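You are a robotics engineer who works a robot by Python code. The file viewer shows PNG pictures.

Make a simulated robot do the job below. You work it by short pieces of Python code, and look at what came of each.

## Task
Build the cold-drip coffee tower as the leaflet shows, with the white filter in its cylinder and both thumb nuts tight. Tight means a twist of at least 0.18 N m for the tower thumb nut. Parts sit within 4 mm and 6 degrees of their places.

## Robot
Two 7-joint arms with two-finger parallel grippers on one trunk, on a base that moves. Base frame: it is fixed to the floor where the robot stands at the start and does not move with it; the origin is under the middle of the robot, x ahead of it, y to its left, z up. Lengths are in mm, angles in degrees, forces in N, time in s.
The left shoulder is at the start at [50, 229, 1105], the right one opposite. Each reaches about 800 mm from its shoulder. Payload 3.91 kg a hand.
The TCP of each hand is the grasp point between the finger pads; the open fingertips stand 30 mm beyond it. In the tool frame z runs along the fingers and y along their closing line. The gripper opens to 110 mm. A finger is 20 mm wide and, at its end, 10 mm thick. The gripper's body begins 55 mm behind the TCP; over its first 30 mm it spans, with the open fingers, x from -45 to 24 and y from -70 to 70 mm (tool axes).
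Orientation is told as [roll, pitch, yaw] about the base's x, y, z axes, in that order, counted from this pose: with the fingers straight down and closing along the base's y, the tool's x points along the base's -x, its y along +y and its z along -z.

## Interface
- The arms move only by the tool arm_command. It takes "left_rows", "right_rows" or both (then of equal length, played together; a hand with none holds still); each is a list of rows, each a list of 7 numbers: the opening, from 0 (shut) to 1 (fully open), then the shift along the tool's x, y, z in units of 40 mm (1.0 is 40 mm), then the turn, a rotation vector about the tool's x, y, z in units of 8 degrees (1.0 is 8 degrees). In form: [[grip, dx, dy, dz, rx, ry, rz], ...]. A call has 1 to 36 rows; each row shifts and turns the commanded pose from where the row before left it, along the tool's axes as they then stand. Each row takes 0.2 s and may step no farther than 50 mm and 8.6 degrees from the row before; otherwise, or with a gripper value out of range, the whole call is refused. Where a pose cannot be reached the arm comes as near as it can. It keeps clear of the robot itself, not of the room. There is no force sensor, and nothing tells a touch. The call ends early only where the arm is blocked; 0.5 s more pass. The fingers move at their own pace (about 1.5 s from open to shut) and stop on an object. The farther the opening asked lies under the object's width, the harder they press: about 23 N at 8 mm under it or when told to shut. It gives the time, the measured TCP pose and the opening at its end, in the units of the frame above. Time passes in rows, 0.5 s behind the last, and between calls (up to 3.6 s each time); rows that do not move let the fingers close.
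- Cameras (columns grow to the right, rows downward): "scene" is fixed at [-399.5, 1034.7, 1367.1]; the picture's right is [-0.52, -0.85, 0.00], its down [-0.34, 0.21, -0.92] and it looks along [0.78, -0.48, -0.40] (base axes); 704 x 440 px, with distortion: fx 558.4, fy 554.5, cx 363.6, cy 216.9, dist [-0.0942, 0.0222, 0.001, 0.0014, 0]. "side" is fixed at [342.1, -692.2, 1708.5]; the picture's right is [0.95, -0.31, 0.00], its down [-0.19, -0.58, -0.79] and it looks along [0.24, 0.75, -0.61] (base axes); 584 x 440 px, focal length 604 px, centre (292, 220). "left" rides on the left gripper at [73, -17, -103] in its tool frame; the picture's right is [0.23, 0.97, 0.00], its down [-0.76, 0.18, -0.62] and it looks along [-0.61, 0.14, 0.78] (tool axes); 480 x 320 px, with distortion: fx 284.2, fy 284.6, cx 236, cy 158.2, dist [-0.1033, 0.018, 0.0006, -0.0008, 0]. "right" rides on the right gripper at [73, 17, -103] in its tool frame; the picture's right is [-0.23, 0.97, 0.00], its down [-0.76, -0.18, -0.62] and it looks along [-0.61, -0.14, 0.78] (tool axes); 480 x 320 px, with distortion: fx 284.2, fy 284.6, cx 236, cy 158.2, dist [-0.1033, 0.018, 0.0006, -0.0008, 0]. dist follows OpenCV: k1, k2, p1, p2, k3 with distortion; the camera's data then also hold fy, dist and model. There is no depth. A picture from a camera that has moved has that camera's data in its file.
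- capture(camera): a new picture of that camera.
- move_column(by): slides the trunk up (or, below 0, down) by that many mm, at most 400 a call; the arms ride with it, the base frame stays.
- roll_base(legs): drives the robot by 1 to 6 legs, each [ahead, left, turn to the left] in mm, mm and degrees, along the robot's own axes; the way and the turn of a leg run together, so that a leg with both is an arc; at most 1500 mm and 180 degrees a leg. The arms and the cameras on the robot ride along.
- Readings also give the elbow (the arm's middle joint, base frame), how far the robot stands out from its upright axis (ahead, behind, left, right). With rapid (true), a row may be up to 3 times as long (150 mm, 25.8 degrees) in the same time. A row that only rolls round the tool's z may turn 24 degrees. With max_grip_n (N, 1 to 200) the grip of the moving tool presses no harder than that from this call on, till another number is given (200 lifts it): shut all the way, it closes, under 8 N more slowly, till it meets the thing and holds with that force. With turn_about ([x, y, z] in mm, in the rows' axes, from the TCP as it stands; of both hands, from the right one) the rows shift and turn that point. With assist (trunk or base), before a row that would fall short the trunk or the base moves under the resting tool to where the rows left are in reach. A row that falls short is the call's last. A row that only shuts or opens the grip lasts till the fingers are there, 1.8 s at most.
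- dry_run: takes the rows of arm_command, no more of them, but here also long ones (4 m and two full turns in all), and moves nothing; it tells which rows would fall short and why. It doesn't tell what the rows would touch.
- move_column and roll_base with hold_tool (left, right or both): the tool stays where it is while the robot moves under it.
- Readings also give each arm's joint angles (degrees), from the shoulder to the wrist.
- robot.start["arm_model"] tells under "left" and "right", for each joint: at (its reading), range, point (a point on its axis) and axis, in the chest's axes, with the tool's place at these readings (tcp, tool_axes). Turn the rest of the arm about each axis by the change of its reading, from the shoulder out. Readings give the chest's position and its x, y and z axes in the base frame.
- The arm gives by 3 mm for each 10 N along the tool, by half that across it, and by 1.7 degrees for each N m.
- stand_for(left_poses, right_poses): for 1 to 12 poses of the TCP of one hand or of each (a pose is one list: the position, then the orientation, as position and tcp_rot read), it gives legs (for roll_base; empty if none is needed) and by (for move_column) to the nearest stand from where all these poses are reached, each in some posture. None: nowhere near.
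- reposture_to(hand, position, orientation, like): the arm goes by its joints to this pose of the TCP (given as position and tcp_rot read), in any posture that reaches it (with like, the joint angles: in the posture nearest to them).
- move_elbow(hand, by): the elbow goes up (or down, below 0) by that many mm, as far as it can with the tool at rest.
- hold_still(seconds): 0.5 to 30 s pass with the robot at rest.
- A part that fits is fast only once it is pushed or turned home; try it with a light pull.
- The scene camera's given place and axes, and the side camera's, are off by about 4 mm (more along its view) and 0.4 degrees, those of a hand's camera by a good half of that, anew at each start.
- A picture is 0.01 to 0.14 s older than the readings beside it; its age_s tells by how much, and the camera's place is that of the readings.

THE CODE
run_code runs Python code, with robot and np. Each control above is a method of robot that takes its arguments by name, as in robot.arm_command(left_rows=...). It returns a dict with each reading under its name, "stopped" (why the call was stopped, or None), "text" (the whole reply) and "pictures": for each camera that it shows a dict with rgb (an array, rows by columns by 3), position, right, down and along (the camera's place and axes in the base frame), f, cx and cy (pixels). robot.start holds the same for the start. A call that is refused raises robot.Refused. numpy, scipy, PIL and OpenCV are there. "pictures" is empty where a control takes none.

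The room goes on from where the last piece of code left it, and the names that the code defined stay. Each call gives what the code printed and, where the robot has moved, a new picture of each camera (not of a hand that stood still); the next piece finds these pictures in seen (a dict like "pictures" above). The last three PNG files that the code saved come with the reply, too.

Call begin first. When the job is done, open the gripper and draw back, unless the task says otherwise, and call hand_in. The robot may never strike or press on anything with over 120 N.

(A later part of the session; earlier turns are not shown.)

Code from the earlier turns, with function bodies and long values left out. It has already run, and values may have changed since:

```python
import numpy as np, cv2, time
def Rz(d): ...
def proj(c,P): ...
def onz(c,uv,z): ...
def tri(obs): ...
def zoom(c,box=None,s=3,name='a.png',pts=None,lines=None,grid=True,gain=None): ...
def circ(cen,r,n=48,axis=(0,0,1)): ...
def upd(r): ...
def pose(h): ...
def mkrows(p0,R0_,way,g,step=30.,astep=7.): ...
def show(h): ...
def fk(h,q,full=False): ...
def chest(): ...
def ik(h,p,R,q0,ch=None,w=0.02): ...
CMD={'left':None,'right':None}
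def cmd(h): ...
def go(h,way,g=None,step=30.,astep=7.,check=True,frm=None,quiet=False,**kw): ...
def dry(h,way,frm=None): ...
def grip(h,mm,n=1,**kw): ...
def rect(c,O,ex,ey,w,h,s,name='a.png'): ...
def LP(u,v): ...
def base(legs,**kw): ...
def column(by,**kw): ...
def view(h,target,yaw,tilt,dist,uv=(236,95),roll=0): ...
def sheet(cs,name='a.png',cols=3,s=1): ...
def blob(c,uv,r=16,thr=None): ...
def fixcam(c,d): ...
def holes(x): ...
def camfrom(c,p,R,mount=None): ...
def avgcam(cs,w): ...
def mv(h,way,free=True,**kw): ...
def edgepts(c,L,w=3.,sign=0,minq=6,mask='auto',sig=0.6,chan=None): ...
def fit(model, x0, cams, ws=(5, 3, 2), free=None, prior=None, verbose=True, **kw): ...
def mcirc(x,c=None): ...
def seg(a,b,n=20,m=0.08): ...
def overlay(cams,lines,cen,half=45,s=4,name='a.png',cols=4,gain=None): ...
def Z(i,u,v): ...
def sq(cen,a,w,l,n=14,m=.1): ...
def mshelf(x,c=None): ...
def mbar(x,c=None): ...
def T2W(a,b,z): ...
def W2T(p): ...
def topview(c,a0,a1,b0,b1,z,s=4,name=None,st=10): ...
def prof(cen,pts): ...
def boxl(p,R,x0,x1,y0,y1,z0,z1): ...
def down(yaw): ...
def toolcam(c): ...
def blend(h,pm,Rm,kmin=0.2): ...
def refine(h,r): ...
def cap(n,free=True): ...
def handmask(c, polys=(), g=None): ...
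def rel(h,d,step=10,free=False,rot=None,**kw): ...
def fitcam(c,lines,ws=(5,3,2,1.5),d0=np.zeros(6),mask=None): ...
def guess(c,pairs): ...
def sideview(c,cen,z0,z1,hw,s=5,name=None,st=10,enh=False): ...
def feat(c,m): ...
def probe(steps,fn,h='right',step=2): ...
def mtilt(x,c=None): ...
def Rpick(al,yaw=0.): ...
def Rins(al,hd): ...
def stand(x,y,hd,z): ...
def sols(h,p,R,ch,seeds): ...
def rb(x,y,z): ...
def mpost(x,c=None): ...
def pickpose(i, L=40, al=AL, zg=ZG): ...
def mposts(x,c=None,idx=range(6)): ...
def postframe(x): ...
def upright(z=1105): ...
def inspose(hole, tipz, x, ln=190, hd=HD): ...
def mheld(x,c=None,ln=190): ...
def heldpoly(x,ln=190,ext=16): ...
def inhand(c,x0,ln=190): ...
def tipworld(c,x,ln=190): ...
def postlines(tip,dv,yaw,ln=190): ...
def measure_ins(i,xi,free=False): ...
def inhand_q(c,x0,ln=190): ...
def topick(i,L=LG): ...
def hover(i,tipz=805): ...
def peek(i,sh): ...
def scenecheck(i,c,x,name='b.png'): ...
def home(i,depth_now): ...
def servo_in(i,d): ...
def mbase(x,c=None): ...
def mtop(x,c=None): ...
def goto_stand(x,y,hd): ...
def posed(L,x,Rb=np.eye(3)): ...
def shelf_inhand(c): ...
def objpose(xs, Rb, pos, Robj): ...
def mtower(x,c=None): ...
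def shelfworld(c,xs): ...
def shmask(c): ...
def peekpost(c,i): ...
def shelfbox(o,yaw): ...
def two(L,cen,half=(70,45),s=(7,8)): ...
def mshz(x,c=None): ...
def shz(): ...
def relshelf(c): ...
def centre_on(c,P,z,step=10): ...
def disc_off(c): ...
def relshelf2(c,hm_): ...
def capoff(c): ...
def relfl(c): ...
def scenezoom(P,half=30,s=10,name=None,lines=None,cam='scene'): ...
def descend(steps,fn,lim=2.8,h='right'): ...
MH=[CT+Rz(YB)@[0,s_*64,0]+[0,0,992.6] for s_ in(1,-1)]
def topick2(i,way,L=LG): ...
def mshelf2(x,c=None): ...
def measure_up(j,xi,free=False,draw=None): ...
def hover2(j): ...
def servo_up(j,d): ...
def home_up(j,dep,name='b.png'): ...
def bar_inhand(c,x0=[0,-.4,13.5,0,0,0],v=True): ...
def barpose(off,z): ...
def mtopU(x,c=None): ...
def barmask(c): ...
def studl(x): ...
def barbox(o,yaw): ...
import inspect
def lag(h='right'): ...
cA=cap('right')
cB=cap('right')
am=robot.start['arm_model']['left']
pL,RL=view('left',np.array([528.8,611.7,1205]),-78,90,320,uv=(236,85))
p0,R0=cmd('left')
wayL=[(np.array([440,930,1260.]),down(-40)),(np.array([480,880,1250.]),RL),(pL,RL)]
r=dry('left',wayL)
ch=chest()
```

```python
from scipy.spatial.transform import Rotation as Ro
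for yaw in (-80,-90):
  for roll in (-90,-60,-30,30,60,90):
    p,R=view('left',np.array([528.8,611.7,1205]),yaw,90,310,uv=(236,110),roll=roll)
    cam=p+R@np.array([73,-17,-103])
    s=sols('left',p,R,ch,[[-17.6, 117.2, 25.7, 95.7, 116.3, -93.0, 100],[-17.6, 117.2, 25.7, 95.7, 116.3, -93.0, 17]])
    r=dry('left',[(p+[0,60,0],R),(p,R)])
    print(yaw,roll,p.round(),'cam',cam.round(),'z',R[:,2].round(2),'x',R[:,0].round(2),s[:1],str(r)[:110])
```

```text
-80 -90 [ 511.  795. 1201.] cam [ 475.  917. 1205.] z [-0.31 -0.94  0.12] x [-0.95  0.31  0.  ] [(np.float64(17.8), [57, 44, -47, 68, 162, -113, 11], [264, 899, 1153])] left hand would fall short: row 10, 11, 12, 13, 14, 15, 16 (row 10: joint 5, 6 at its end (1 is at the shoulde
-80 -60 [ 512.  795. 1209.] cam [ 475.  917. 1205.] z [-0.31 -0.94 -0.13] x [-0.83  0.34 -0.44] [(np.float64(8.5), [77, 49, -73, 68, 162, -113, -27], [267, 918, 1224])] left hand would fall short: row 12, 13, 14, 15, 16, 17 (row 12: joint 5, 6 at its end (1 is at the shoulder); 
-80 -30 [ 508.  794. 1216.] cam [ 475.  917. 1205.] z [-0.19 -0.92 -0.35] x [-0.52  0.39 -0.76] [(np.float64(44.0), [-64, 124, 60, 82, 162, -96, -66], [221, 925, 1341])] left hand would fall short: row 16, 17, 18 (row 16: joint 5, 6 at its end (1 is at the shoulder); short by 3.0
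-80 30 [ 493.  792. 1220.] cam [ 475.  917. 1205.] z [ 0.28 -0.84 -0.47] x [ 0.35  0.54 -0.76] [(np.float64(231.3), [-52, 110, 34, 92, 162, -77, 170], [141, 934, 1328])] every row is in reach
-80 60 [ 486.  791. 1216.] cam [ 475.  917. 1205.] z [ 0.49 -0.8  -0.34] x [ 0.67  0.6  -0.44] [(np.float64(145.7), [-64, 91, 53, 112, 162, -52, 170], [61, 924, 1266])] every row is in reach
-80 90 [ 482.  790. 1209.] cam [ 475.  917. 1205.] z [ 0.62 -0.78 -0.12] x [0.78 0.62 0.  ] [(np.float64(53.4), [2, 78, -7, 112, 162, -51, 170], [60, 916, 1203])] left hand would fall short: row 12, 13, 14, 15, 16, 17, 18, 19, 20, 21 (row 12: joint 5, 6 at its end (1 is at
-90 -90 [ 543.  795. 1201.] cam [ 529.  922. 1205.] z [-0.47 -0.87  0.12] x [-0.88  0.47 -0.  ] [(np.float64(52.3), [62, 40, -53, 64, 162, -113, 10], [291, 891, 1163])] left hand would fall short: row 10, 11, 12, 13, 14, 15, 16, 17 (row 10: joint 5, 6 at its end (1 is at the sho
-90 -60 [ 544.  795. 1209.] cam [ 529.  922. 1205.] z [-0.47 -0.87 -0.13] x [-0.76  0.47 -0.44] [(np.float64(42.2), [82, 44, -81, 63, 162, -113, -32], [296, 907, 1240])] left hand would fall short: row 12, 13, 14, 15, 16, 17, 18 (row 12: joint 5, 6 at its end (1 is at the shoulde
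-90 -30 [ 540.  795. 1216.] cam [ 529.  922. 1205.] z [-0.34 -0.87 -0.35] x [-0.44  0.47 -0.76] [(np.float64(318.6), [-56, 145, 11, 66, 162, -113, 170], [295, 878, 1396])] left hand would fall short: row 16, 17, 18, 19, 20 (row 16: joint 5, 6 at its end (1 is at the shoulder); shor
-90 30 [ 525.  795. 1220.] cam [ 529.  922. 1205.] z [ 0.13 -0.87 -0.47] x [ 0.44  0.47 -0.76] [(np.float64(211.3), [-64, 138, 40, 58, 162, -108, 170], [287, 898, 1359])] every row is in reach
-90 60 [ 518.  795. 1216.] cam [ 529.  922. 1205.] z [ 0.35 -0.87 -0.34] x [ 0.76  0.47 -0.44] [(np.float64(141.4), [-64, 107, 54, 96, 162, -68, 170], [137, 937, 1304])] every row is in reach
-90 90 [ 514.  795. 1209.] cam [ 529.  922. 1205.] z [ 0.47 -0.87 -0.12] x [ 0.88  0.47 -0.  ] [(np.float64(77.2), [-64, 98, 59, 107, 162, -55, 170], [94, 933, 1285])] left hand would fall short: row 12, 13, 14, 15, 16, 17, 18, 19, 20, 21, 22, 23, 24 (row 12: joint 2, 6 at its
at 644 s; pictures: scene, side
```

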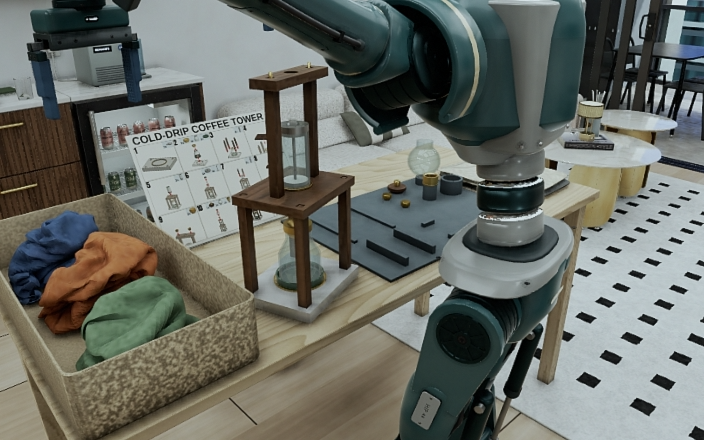

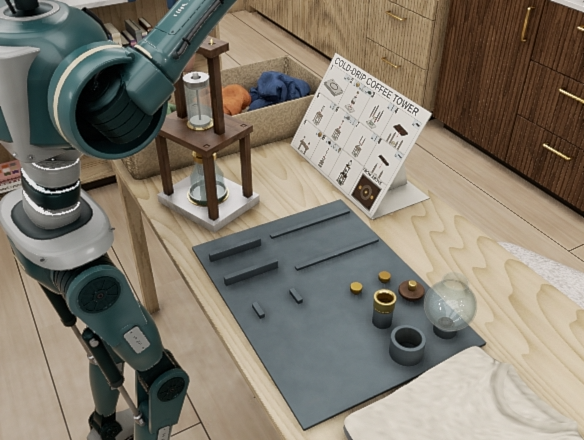

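```python
pL,RL=view('left',np.array([528.8,611.7,1195]),-85,90,310,uv=(236,105),roll=50)
print(pL)
PARKL=cmd('left')
mv('left',[(pL+[0,70,0],RL,25),(pL,RL,15)])
cl=cap('left')
zoom(cl,None,2,'l.png')
sideview(cl,np.array([528.8,611.7]),1160,1240,90,s=7,name='l2.png')
```

```text
[ 503.    793.96 1209.42]
Traceback (most recent call last):
  File "code108", line 4, in <module>
    mv('left',[(pL+[0,70,0],RL,25),(pL,RL,15)])
    ~~^^^^^^^^^^^^^^^^^^^^^^^^^^^^^^^^^^^^^^^^^
  File "code17", line 16, in mv
    r=go(h,way,**kw)
RuntimeError: DRY left hand would fall short: row 25 (row 25: joint 1, 5 at its end (1 is at the shoulder); short by 6.0 mm and 7.0 degrees; another posture of the arm reaches the last pose; with assist the robot looks for a place from which the rows are in reach)
at 644 s; pictures: scene, side
```

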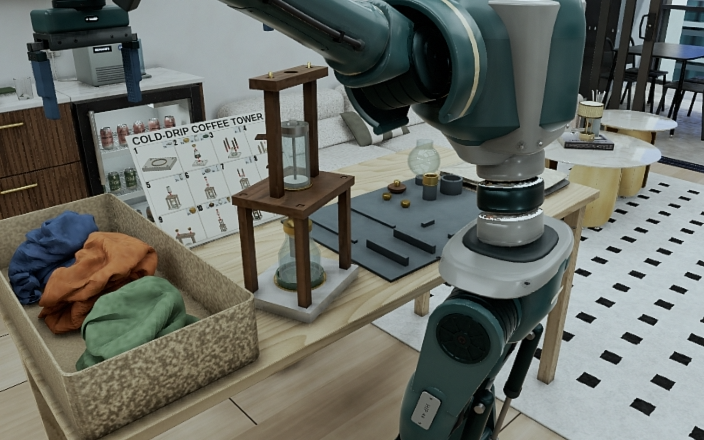

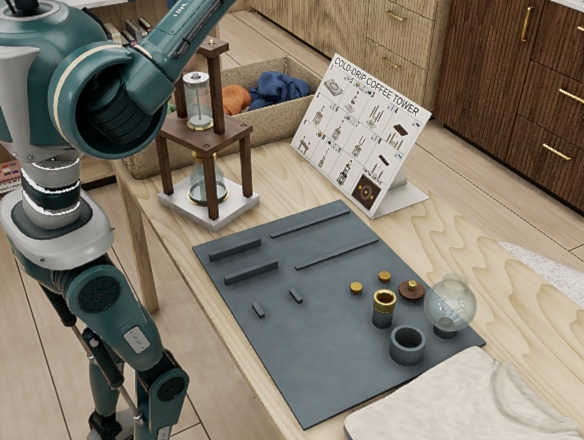

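```python
best=None
for yaw,roll,v in [(-85,45,125),(-85,35,120),(-85,30,125),(-80,40,125),(-80,30,120)]:
    p,R=view('left',np.array([528.8,611.7,1195]),yaw,90,315,uv=(236,v),roll=roll)
    r=dry('left',[(p+[0,70,0],R,25),(p,R,15)])
    print(yaw,roll,v,p.round(),str(r)[:100])
    if best is None and 'every row' in str(r): best=(p,R)
if best is not None:
    pL,RL=best
    mv('left',[(pL+[0,70,0],RL,25),(pL,RL,15)])
    cl=cap('left')
    zoom(cl,None,2,'l.png')
    sideview(cl,np.array([528.8,611.7]),1160,1240,90,s=7,name='l2.png')
```

```text
-85 45 125 [ 508.  799. 1203.] every row is in reach
-85 35 120 [ 509.  799. 1205.] every row is in reach
-85 30 125 [ 510.  799. 1204.] every row is in reach
-80 40 125 [ 493.  796. 1203.] every row is in reach
-80 30 120 [ 494.  796. 1206.] every row is in reach
left at [ 436.7  773.  1202.1] err [-71.66 -25.55  -0.65] roterr [ -3.53  20.63 -12.29] gap 110.0
  (pose estimate reset)
  (pose estimate reset)
at 650 s; pictures: scene, left, side, l.png, l2.png
```

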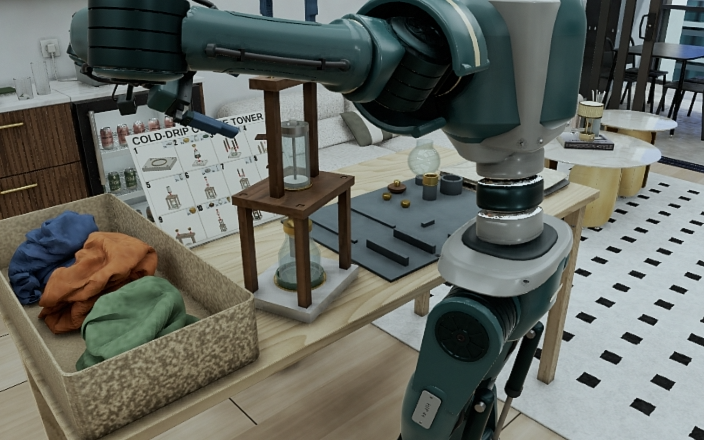

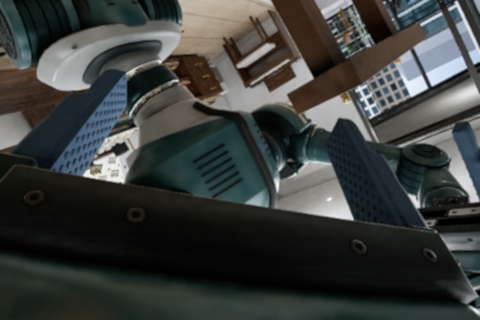

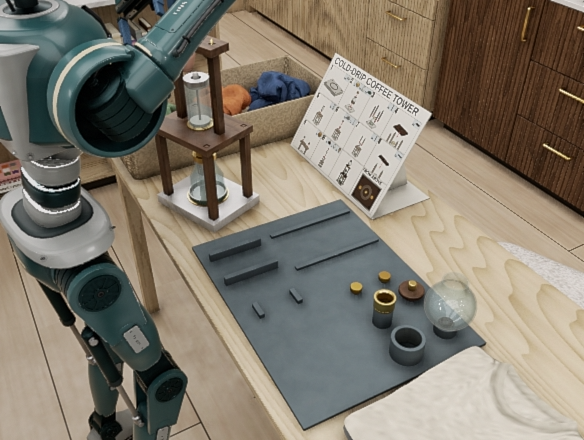

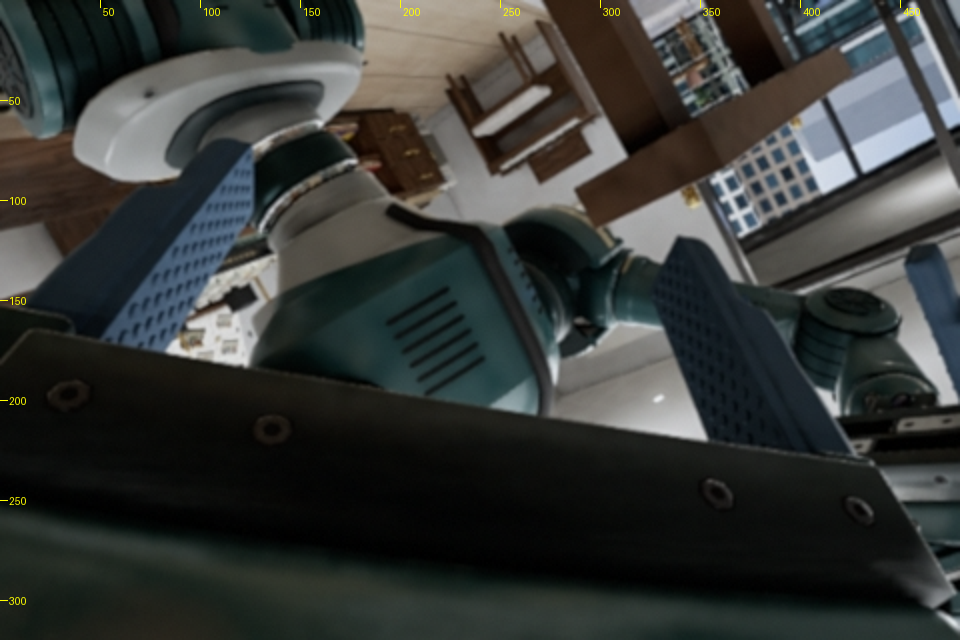

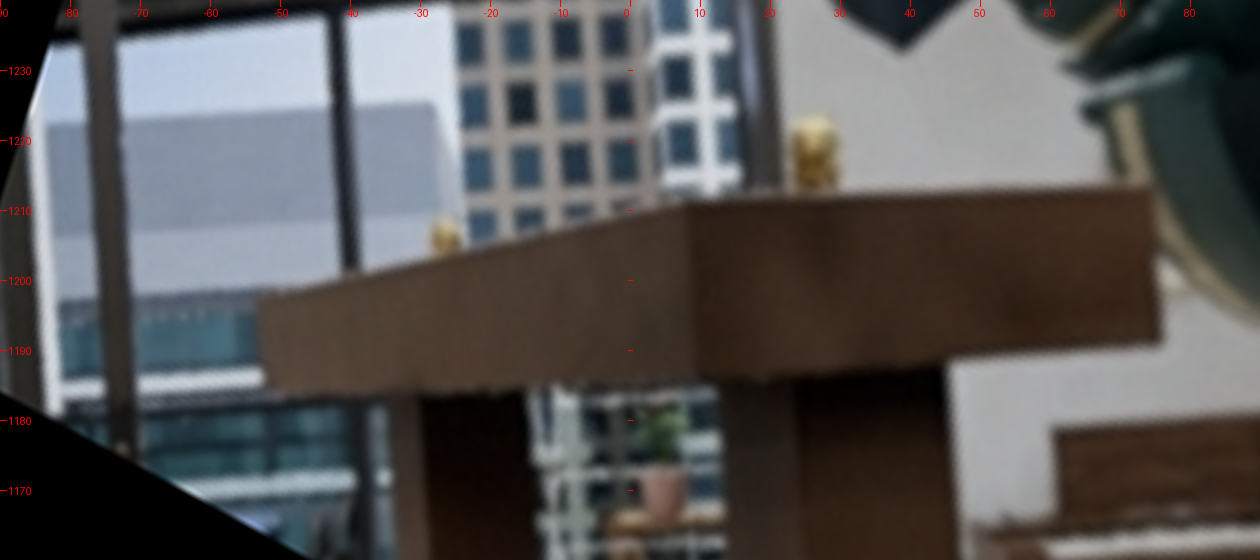

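```python
show('left'); show('right'); print(chest()); print(cmd('left'),cmd('right'))
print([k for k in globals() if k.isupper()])
r=robot.hold_still(seconds=0.5); print(r['text'])
```

```text
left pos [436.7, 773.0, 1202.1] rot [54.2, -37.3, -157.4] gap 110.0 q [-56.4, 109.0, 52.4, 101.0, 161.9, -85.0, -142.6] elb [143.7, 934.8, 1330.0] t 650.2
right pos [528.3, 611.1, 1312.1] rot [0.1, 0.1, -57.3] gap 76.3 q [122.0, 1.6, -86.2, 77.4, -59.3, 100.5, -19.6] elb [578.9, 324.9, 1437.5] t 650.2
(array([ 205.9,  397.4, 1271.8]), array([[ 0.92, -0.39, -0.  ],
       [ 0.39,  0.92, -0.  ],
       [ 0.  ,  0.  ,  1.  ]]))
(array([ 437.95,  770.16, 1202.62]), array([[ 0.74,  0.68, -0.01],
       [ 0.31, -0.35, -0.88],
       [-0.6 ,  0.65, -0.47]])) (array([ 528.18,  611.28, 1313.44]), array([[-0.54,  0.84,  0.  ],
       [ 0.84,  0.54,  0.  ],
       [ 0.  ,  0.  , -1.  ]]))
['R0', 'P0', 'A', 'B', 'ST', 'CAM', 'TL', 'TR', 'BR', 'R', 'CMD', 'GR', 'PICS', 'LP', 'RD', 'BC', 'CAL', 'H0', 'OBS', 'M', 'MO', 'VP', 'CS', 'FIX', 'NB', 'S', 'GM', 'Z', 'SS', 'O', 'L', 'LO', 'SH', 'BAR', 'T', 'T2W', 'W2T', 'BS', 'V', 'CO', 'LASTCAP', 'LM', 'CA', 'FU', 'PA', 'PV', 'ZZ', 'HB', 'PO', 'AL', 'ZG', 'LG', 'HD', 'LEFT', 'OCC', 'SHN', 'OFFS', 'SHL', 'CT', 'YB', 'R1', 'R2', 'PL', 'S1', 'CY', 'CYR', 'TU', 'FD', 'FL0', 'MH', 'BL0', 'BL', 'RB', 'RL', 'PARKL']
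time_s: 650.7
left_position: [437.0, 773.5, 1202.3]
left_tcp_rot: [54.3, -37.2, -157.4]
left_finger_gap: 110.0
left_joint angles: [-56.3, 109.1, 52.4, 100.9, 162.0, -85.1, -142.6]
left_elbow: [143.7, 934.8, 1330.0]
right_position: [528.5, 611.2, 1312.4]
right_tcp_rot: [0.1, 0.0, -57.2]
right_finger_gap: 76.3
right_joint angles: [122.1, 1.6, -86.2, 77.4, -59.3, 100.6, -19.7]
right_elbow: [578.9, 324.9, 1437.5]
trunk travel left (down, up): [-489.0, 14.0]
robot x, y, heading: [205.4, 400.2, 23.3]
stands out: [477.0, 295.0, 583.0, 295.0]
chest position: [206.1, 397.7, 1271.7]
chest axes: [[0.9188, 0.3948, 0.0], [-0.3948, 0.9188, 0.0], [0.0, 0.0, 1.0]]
at 651 s; pictures: scene, side
```

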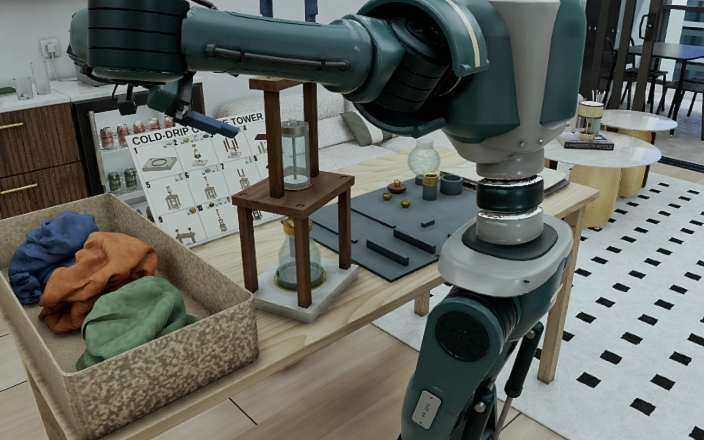

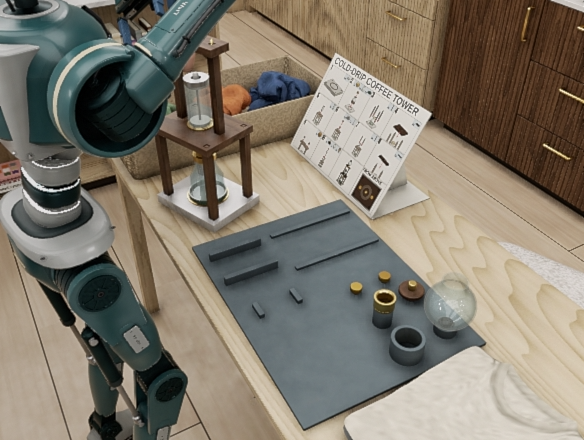

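```python
p,R=cmd('left')
mv('left',[(p+[0,50,0],R,12)]); show('left')
p,R=cmd('left')
Rm=R@Ro.from_rotvec(Ro.from_matrix(R.T@PARKL[1]).as_rotvec()*0.3).as_matrix()
mv('left',[(p+[-5,50,10],Rm,12)]); show('left')
print(PARKL)
```

```text
left at [ 440.   821.  1202.4] err [ 2.05  0.84 -0.22] roterr [ 0.28 20.75 10.71] gap 110.0
  (pose estimate reset)
left pos [440.0, 821.0, 1202.4] rot [54.3, -37.2, -157.4] gap 110.0 q [-57.7, 110.1, 51.8, 90.7, 162.2, -93.3, -147.1] elb [149.1, 933.6, 1325.3] t 652.0
left at [ 441.1  871.6 1211.7] err [ 6.1  0.6 -0.7] roterr [-9.34 -3.39  1.73] gap 110.0
  (pose estimate reset)
left pos [441.1, 871.6, 1211.7] rot [30.2, -57.2, -97.2] gap 110.0 q [-45.5, 95.8, 47.1, 94.6, 155.5, -79.1, -100.8] elb [77.2, 930.9, 1295.0] t 654.2
(array([ 405.1,  954.6, 1238.9]), array([[-0.69, -0.73,  0.  ],
       [-0.73,  0.69, -0.  ],
       [ 0.  , -0.  , -1.  ]]))
at 654 s; pictures: scene, left, side
```

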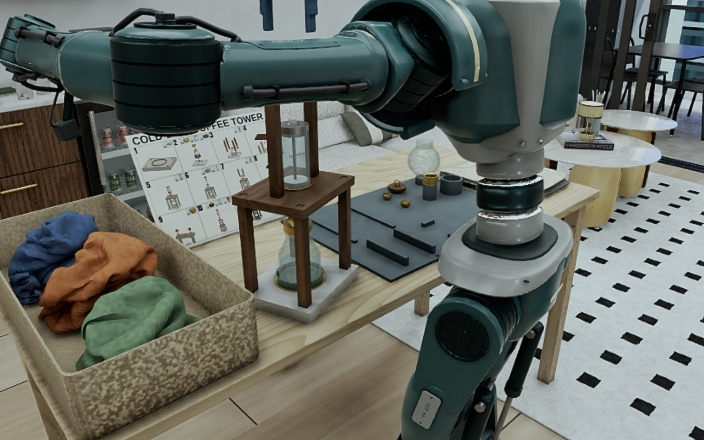

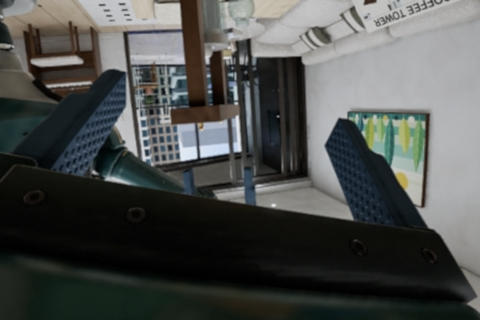

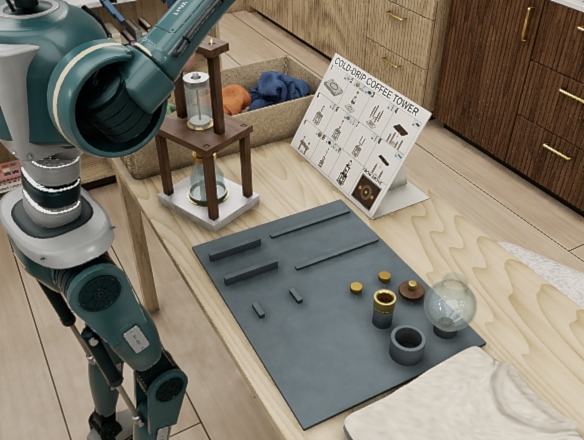

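```python
R0=np.diag([-1.,1,-1])
CMD['left']=None
import types, dis
G=globals()
used={}
def gl(code):
    s={i.argval for i in dis.get_instructions(code) if i.opname=='LOAD_GLOBAL'}
    for k in code.co_consts:
        if isinstance(k,types.CodeType): s|=gl(k)
    return s
for n_,f_ in list(G.items()):
    if isinstance(f_,types.FunctionType) and f_.__globals__ is G:
        for g_ in gl(f_.__code__):
            if g_ in G and not isinstance(G[g_],(types.FunctionType,types.ModuleType)): used.setdefault(g_,[]).append(n_)
for k_,v_ in used.items(): print(k_,type(G[k_]).__name__,v_[:6])
cl=cap('left'); print(pose('left')[1].round(3), cl['camtcp'][1].round(3))
print(pose('right')[1].round(3), CMD['right'][1].round(3))
```

```text
Rot type ['rpy2R', 'R2rpy', 'rotv', 'mkrows', 'ik', 'go']
R0 ndarray ['rpy2R', 'R2rpy']
ST dict ['upd', 'pose', 'gap', 'joints', 'show', 'chest']
CAM dict ['lookpose']
robot Robot ['fk', 'ik', 'go', 'dry', 'grip', 'cap']
CMD dict ['cmd', 'go', 'cap', 'base', 'column', 'mv']
GR dict ['go', 'dry', 'grip', 'f']
MO dict ['cap', 'camfrom', 'toolcam']
FIX dict ['cap', 'toolcam', 'hover', 'scenecheck', 'shz', 'scenezoom']
PICS list ['cap']
LASTCAP dict ['cap']
ex ndarray ['LP']
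TL ndarray ['LP']
ey ndarray ['LP']
CS list ['res']
OBS list ['res']
NB dict ['mv', 'blend']
GM ndarray ['edgepts']
S list ['Z']
T float ['T2W', 'W2T', 'Rpick', 'mpost', 'pickpose']
tx ndarray ['topview']
ty ndarray ['topview']
OCC list ['mbase']
BS ndarray ['feat', 'measure_ins', 'hover', 'peek', 'mtower']
ZZ ndarray ['Rpick', 'Rins', 'scenecheck', 'measure_up', 'home_up']
cp ndarray ['rb']
cR ndarray ['rb']
PO list ['pickpose', 'mposts']
HD float ['upright', 'hover2']
AL int ['upright', 'hover2']
LEFT list ['topick', 'topick2']
xi ndarray ['hover', 'peek', 'home', 'servo_in', 'servo_up', 'home_up']
x0 list ['hover', 'hover2']
HB ndarray ['hover', 'scenecheck', 'peekpost']
OFFS float ['shelf_inhand']
RbS ndarray ['shelf_inhand', 'shelfworld', 'shmask']
SHL list ['shelf_inhand']
xs ndarray ['shmask', 'peekpost']
YB float ['peekpost', 'mshz', 'measure_up', 'home_up', 'barpose']
SHN ndarray ['shelfbox', 'mshelf2']
s2 dict ['two']
s1 dict ['two']
xf ndarray ['relshelf']
hm ndarray ['relshelf', 'disc_off', 'capoff', 'relfl']
S1 ndarray ['relshelf', 'disc_off', 'relshelf2', 'capoff', 'relfl', 'measure_up']
xc ndarray ['relfl']
FL0 ndarray ['relfl']
CT ndarray ['measure_up', 'barpose']
MH list ['measure_up', 'hover2', 'home_up']
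BL list ['bar_inhand']
RbB ndarray ['bar_inhand', 'barpose', 'barmask']
RB ndarray ['barpose']
xb ndarray ['barpose', 'barmask']
[[ 0.07  0.91  0.41]
 [ 0.54  0.31 -0.78]
 [-0.84  0.27 -0.47]] [[ 0.07  0.91  0.41]
 [ 0.53  0.31 -0.79]
 [-0.84  0.27 -0.47]]
[[-0.54  0.84  0.  ]
 [ 0.84  0.54  0.  ]
 [ 0.    0.   -1.  ]] [[-0.54  0.84  0.  ]
 [ 0.84  0.54  0.  ]
 [ 0.    0.   -1.  ]]
at 654 s; pictures: none, as the robot has not moved
```

```python
PARKL=(np.array([405.,955,1250]),down(23.3))
print(dry('left',[(PARKL[0],PARKL[1],20)]))
mv('left',[(PARKL[0],PARKL[1],20)]); show('left'); show('right')
```

```text
every row is in reach
left at [ 403.4  955.7 1248.3] err [-1.6  0.7 -1.7] roterr [-0.25  0.33  0.3 ] gap 110.0
left pos [403.4, 955.7, 1248.3] rot [-0.1, 0.4, 23.6] gap 110.0 q [-33.3, 109.2, 51.0, 95.1, 108.0, -104.2, 20.7] elb [115.8, 921.9, 1359.4] t 658.0
right pos [528.4, 611.2, 1312.4] rot [0.1, 0.0, -57.2] gap 76.3 q [122.2, 1.5, -86.2, 77.2, -59.2, 100.7, -19.7] elb [577.5, 323.6, 1438.3] t 658.0
at 658 s; pictures: scene, left, side
```

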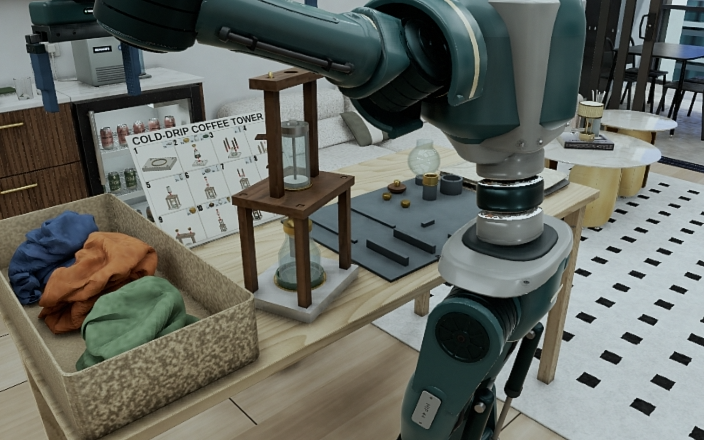

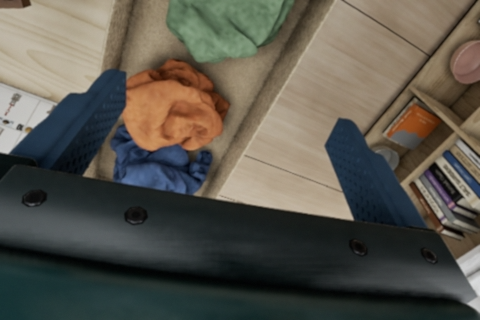

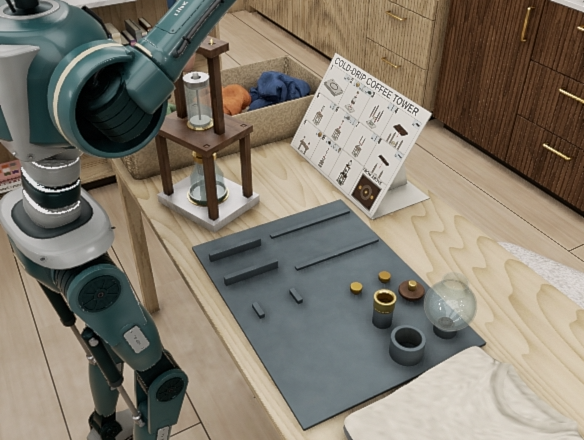

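```python
r=upd(robot.move_elbow(hand='left',by=110)); show('left'); show('right'); CMD['left']=None
VB=[]
u=np.array([MH[1][0]-MH[0][0],MH[1][1]-MH[0][1],0.]); u/=np.linalg.norm(u)
for pos,yaw in [((528.8+35*u[0],611.7+35*u[1],1290),-57),((528.8-45*u[0],611.7-45*u[1],1290),-57),((MH[0][0]+10,MH[0][1]+8,1280),20),((MH[1][0]+10,MH[1][1]+8,1280),20)]:
    mv('right',[(np.array(pos),down(yaw),25)],quiet=True)
    VB.append(cap('right'))
show('right')
sheet([zoom(c,(60,0,420,240),2,None) for c in VB],'r.png',2)
```

```text
left pos [403.7, 956.1, 1248.0] rot [-0.3, 0.2, 23.5] gap 110.0 q [-9.8, 131.0, 6.6, 95.0, 130.3, -82.0, 8.4] elb [118.4, 864.1, 1469.5] t 659.7
right pos [528.3, 611.6, 1312.3] rot [0.1, 0.0, -57.2] gap 76.3 q [122.2, 1.5, -86.1, 77.1, -59.2, 100.8, -19.8] elb [578.5, 322.6, 1436.3] t 659.7
right pos [574.3, 565.2, 1280.3] rot [-0.1, -0.2, 20.2] gap 76.3 q [114.3, 12.2, -83.4, 86.9, -66.5, 102.4, -98.2] elb [615.7, 273.9, 1396.0] t 666.0
at 666 s; pictures: scene, right, side, r.png
```

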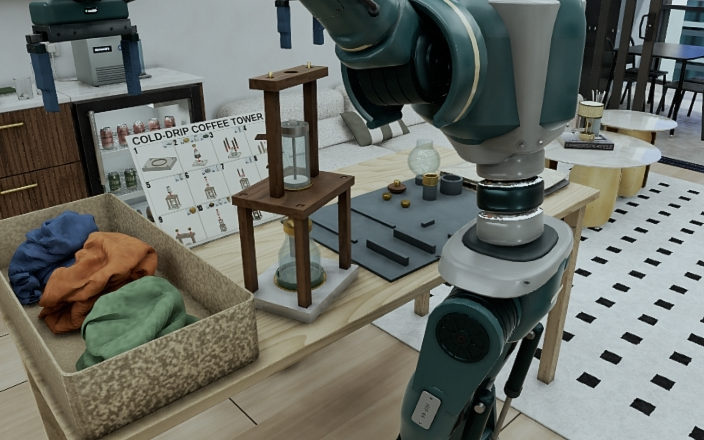

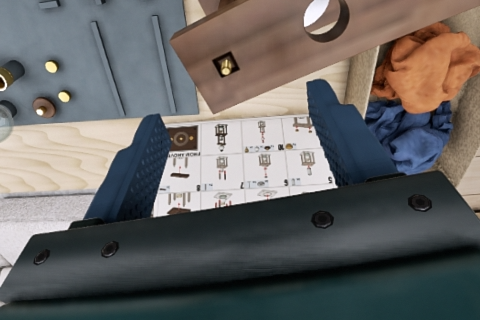

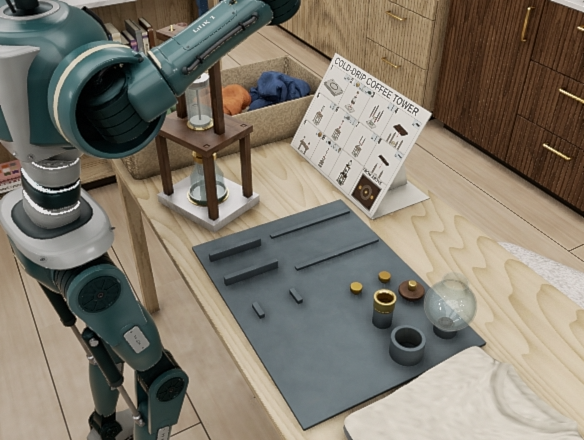

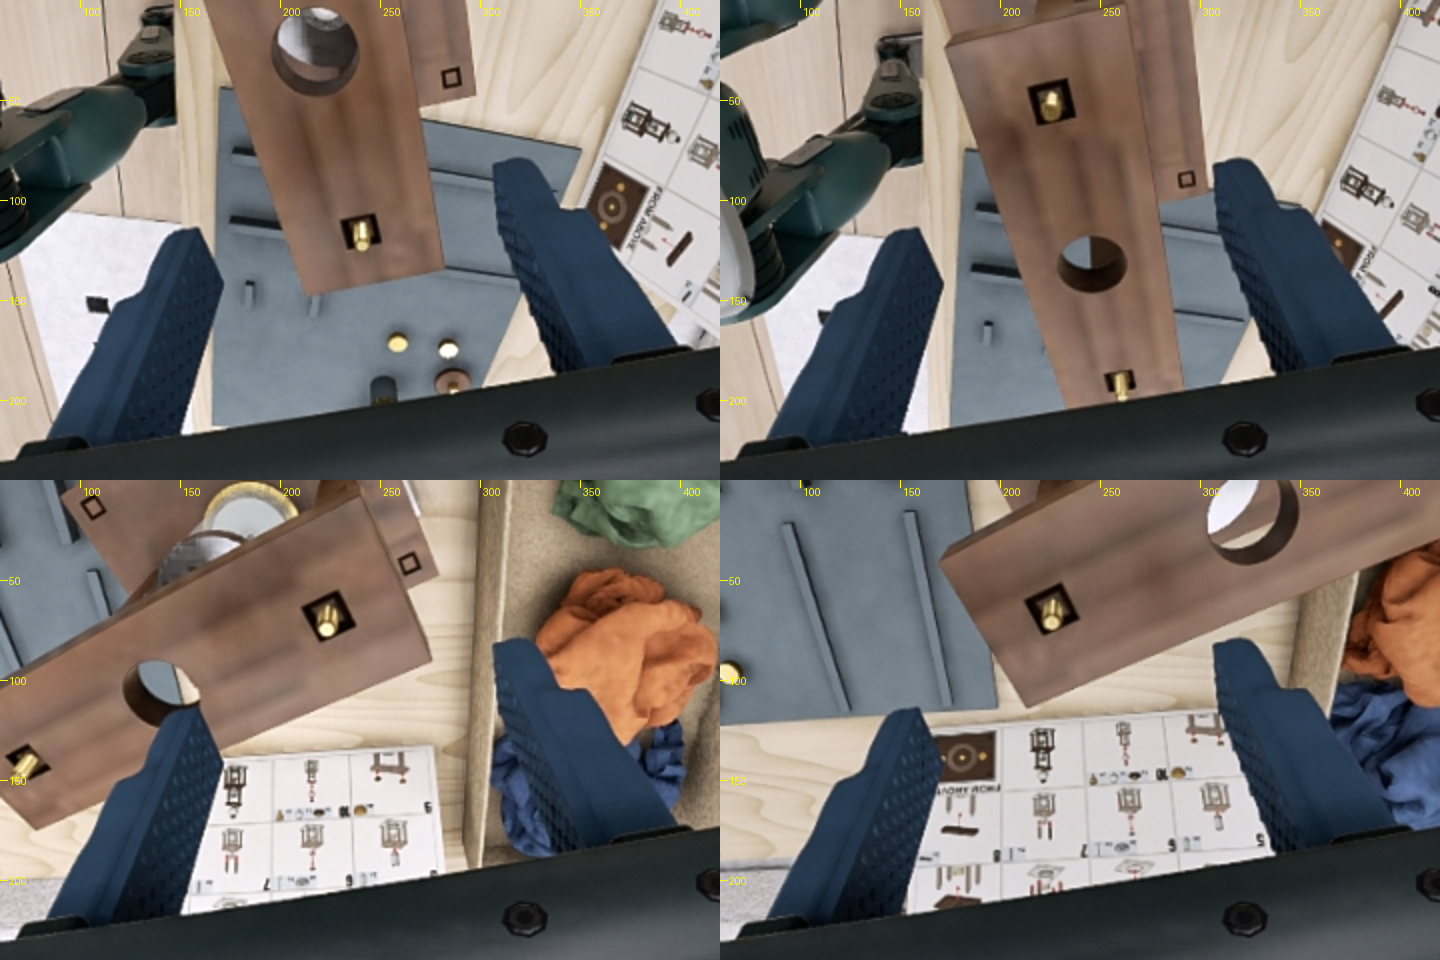

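```python
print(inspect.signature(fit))
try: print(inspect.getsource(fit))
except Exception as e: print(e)
def mbarW(x,c=None):
    # x: cx,cy,ztop,yaw(long axis),L,W
    o=np.array(x[:3]); Rr=Rz(x[3]); L_,W_=x[4]/2,x[5]/2
    C=[o+Rr@[sx*L_,sy*W_,0] for sx,sy in[(1,-1),(-1,-1),(-1,1),(1,1)]]
    out=[]
    for i in range(4):
        a_,b_=C[i],C[(i+1)%4]
        out.append(seg(a_,b_,int(np.linalg.norm(a_-b_)/3),.04))
    out.append(circ(o,13.15))
    for s_ in(1,-1): out+=sq(o+Rr@[s_*64,0,0],x[3],12.8,12.8,4,.2)
    return out
for c in VB: c['hm']=handmask(c,g=76)
xB=np.array([528.8,611.7,1210.5,-56.75,178,56])
res_=fit(mbarW,xB,VB,ws=(4,3,2,1.5))
print(res_)
```

```text
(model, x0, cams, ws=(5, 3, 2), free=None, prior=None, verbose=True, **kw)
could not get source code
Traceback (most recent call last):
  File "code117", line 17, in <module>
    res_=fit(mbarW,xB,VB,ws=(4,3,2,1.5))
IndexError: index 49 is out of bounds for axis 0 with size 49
at 666 s; pictures: none, as the robot has not moved
```

```python
def mbarW(x,c=None):
    o=np.array(x[:3]); Rr=Rz(x[3]); L_,W_=x[4]/2,x[5]/2
    C=[o+Rr@[sx*L_,sy*W_,0] for sx,sy in[(1,-1),(-1,-1),(-1,1),(1,1)]]
    out=[seg(C[i],C[(i+1)%4],(50,16)[i%2],.04) for i in range(4)]
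    out.append(circ(o,13.15))
    for s_ in(1,-1): out+=sq(o+Rr@[s_*64,0,0],x[3],12.8,12.8,4,.2)
    return out
xB=fit(mbarW,np.array([528.8,611.7,1210.5,-56.75,178,56]),VB,ws=(4,3,2,1.5))
print(xB)
xB=np.array(xB if not isinstance(xB,tuple) else xB[0])
for c in VB:
    print(fit(mbarW,xB,[c],ws=(3,2,1.5),free=[0,1,3],mask=c['hm'],verbose=False))
ims=[]
for c,i in ((VB[0],1),(VB[3],1),(VB[1],0),(VB[2],0)):
    P=xB[:3]+Rz(xB[3])@[(-64,64)[i],0,0]
    uv=proj(c,P[None])[0]
    ims.append(zoom(c,(int(uv[0])-25,int(uv[1])-20,int(uv[0])+25,int(uv[1])+25),12,None,lines=mbarW(xB)+[circ(P+[0,0,11],3)]))
sheet(ims,'r.png',2)
```

```text
fit [ 527.54  611.66 1213.86  -57.26  173.42   54.36] n 560 med 0.48
[ 527.54  611.66 1213.86  -57.26  173.42   54.36]
[ 526.92  610.27 1213.86  -56.68  173.42   54.36]
[ 527.69  611.76 1213.86  -56.86  173.42   54.36]
[ 527.55  612.16 1213.86  -57.26  173.42   54.36]
[ 527.22  611.57 1213.86  -57.11  173.42   54.36]
at 666 s; pictures: r.png
```

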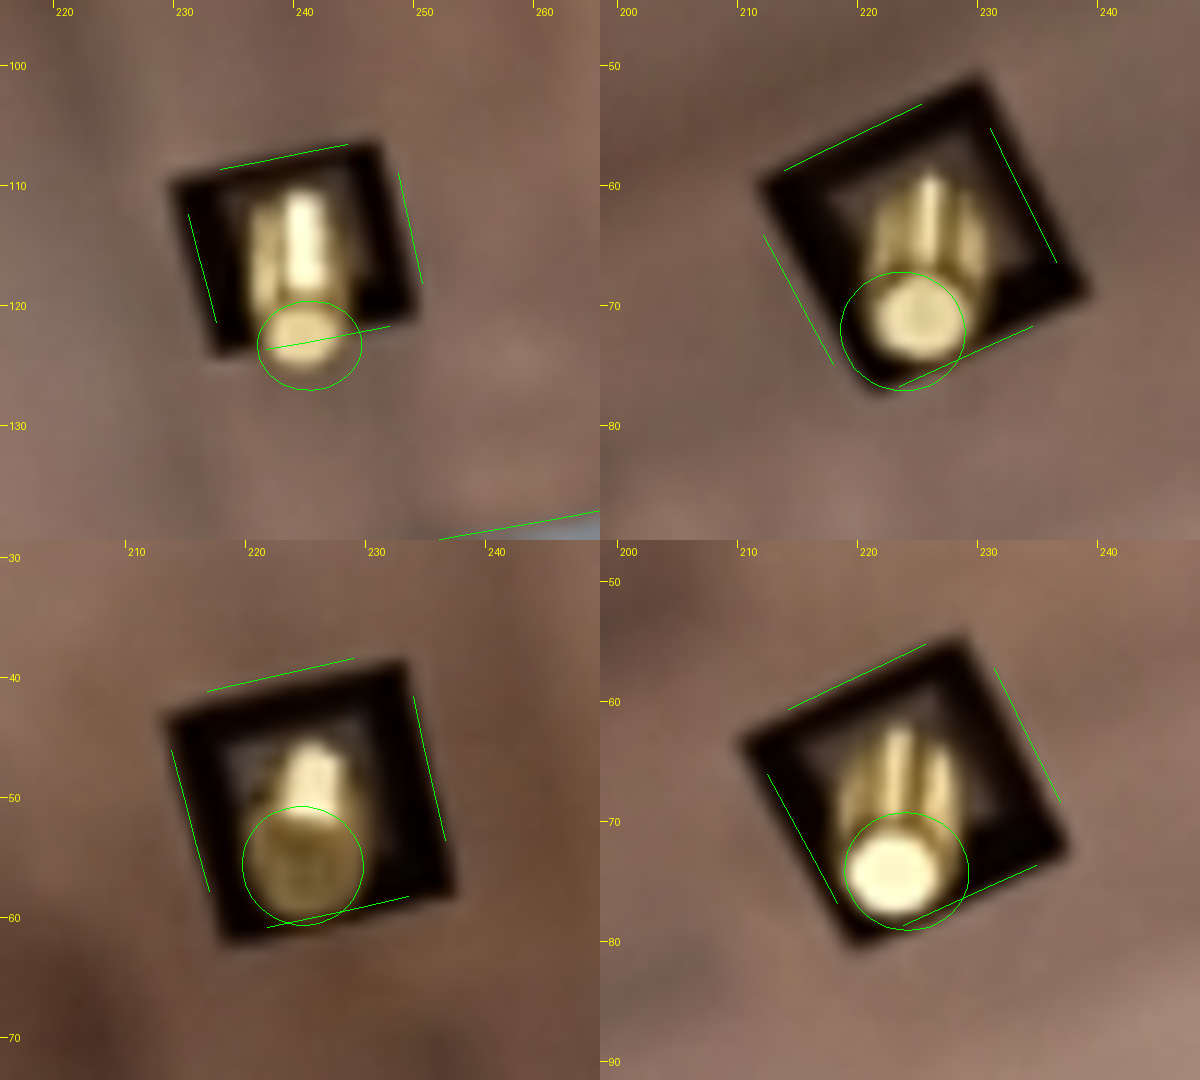

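```python
def mbarW(x,c=None):
    o=np.array(x[:3]); Rr=Rz(x[3]); L_,W_=x[4]/2,x[5]/2
    C=[o+Rr@[sx*L_,sy*W_,0] for sx,sy in[(1,-1),(-1,-1),(-1,1),(1,1)]]
    out=[seg(C[i],C[(i+1)%4],(50,16)[i%2],.04) for i in range(4)]
    out.append(circ(o,x[7]))
    for s_ in(1,-1): out+=sq(o+Rr@[s_*x[6],0,0],x[3],x[8],x[8],6,.2)
    return out
for fr in ([0,1,3,4,5,6,7,8],[0,1,2,3,4,5,6,7,8]):
    x_=fit(mbarW,np.array([528.3,611.7,1210.7,-57,177,55.6,64,13.15,12.7]),VB,ws=(4,3,2,1.5),free=fr,mask=VB[0]['hm'])
    if 2 not in fr: xB=x_
    for c in VB:
        print('   ',fit(mbarW,x_,[c],ws=(3,2,1.5),free=[0,1,2,3],mask=c['hm'],verbose=False)[:4])
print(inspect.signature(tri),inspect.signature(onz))
tips={1:[(VB[0],(240.7,122.6)),(VB[3],(225.3,71.0))],0:[(VB[1],(224.9,55.8)),(VB[2],(223.0,74.3))]}
for i in tips:
    for z in (1219,1220,1221,1222):
        print(i,z,[np.round(onz(c,uv,z),2) for c,uv in tips[i]])
```

```text
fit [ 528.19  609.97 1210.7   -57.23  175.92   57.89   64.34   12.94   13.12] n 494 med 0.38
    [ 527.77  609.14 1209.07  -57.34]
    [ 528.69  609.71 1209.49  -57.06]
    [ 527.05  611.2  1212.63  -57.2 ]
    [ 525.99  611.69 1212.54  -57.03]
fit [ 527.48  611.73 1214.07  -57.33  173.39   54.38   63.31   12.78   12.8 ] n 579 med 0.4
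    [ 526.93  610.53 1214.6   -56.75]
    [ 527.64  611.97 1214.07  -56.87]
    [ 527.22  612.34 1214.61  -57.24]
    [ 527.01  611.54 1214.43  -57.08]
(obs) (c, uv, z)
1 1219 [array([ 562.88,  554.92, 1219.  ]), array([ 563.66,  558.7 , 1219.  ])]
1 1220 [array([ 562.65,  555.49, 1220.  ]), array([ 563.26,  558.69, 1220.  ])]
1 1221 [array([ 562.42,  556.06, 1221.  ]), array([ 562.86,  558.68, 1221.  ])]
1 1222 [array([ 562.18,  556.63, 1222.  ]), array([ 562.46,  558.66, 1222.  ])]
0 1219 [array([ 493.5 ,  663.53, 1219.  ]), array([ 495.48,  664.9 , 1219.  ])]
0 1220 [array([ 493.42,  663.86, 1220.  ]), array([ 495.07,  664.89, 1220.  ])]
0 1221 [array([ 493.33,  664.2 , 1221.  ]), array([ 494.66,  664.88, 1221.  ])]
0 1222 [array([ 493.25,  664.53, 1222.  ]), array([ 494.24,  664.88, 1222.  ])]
at 666 s; pictures: none, as the robot has not moved
```

```python
STUD=[np.array([493.3,665.4]),np.array([561.8,559.1])]
mv('right',[(np.array([650,400,1290.]),down(20),30),(np.array([700,230,1180.]),down(10),35),(np.array([770,190,950.]),down(0),35)],quiet=True)
grip('right',60)
VN=[]
p,R=view('right',np.array([767,174,775.]),0,62,190,uv=(236,75))
print(p.round(), (p+R@[73,17,-103]).round(), (p+R@[0,0,30]).round())
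print(dry('right',[(p,R,25)]))
mv('right',[(np.array([780,180,880.]),down(0),25)]); VN.append(cap('right'))
show('right')
zoom(VN[0],None,2,'r.png')
```

```text
right gap 60.6 pos [767.5, 191.9, 947.0] 
[722. 166. 832.] [599. 174. 864.] [741. 169. 809.]
every row is in reach
right at [778.4 179.  879.3] err [-1.6 -1.  -0.7] roterr [0.1 0.1 0.1] gap 60.6
right pos [778.4, 179.0, 879.3] rot [0.1, 0.1, 0.1] gap 60.6 q [77.9, 64.2, -111.6, 83.4, -91.9, 57.1, -136.0] elb [583.7, 16.0, 1230.2] t 671.9
at 672 s; pictures: scene, right, side, r.png
```

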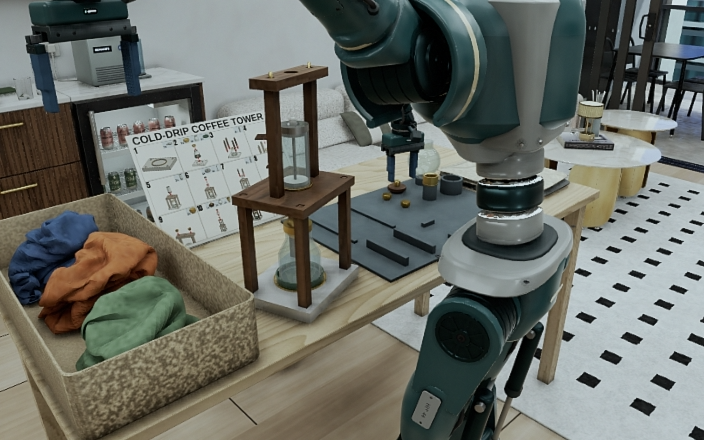

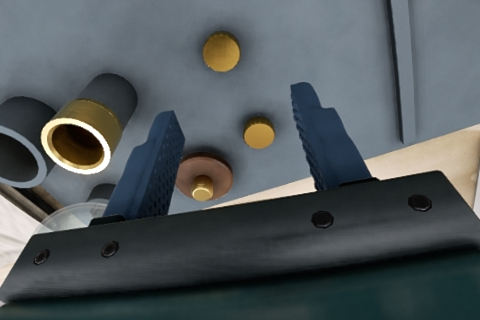

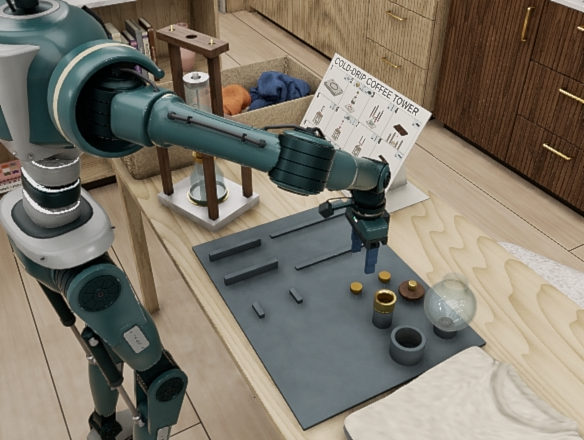

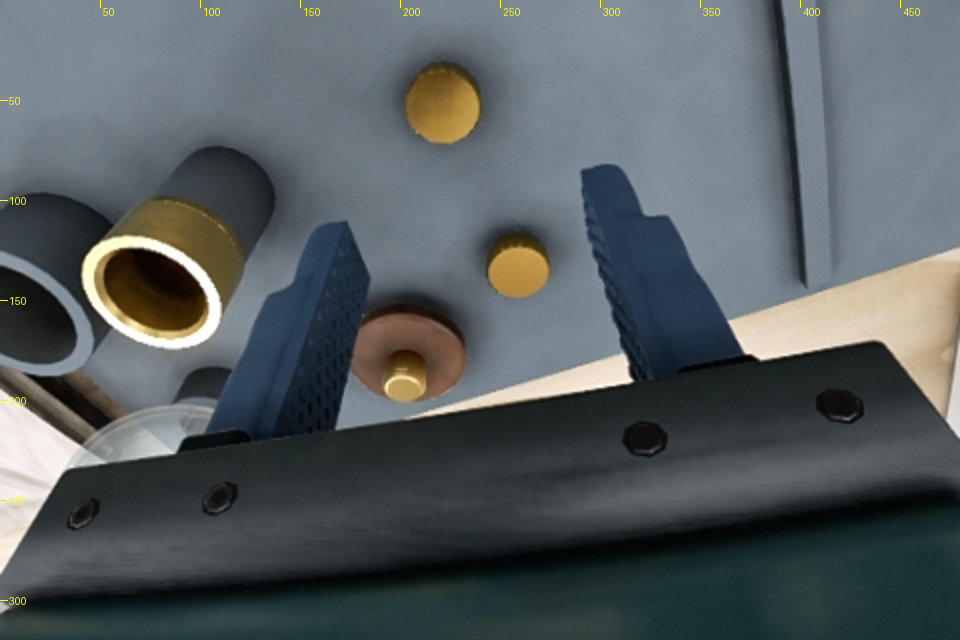

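```python
p,R=view('right',np.array([767,174,775.]),8,70,190,uv=(236,75))
print(p.round(), (p+R@[73,17,-103]).round(), (p+R@[0,0,30]).round())
mv('right',[(p+[0,0,40],R,25),(p,R,15)]); VN.append(cap('right'))
mv('right',[(p+[0,0,50],R,20),(np.array([770,185,870.]),down(-45),25)],quiet=True); VN.append(cap('right'))
mv('right',[(np.array([790,185,870.]),down(-110),25)],quiet=True); VN.append(cap('right'))
show('right')
sheet([zoom(c,(60,0,420,240),2,None) for c in VN],'r.png',2)
sideview(VN[1],np.array([767,174]),760,800,30,s=16,name='n.png',st=5)
```

```text
[716. 159. 825.] [590. 149. 840.] [738. 165. 805.]
right at [714.4 158.7 824.6] err [-1.87 -0.49 -0.21] roterr [ 0.    0.01 -0.2 ] gap 60.6
right pos [791.3, 184.9, 869.6] rot [-0.2, -0.1, -110.2] gap 60.6 q [20.6, 39.7, -11.7, 78.9, -138.7, 94.9, -44.8] elb [510.8, 71.6, 1051.2] t 682.1
at 682 s; pictures: scene, right, side, r.png, n.png
```

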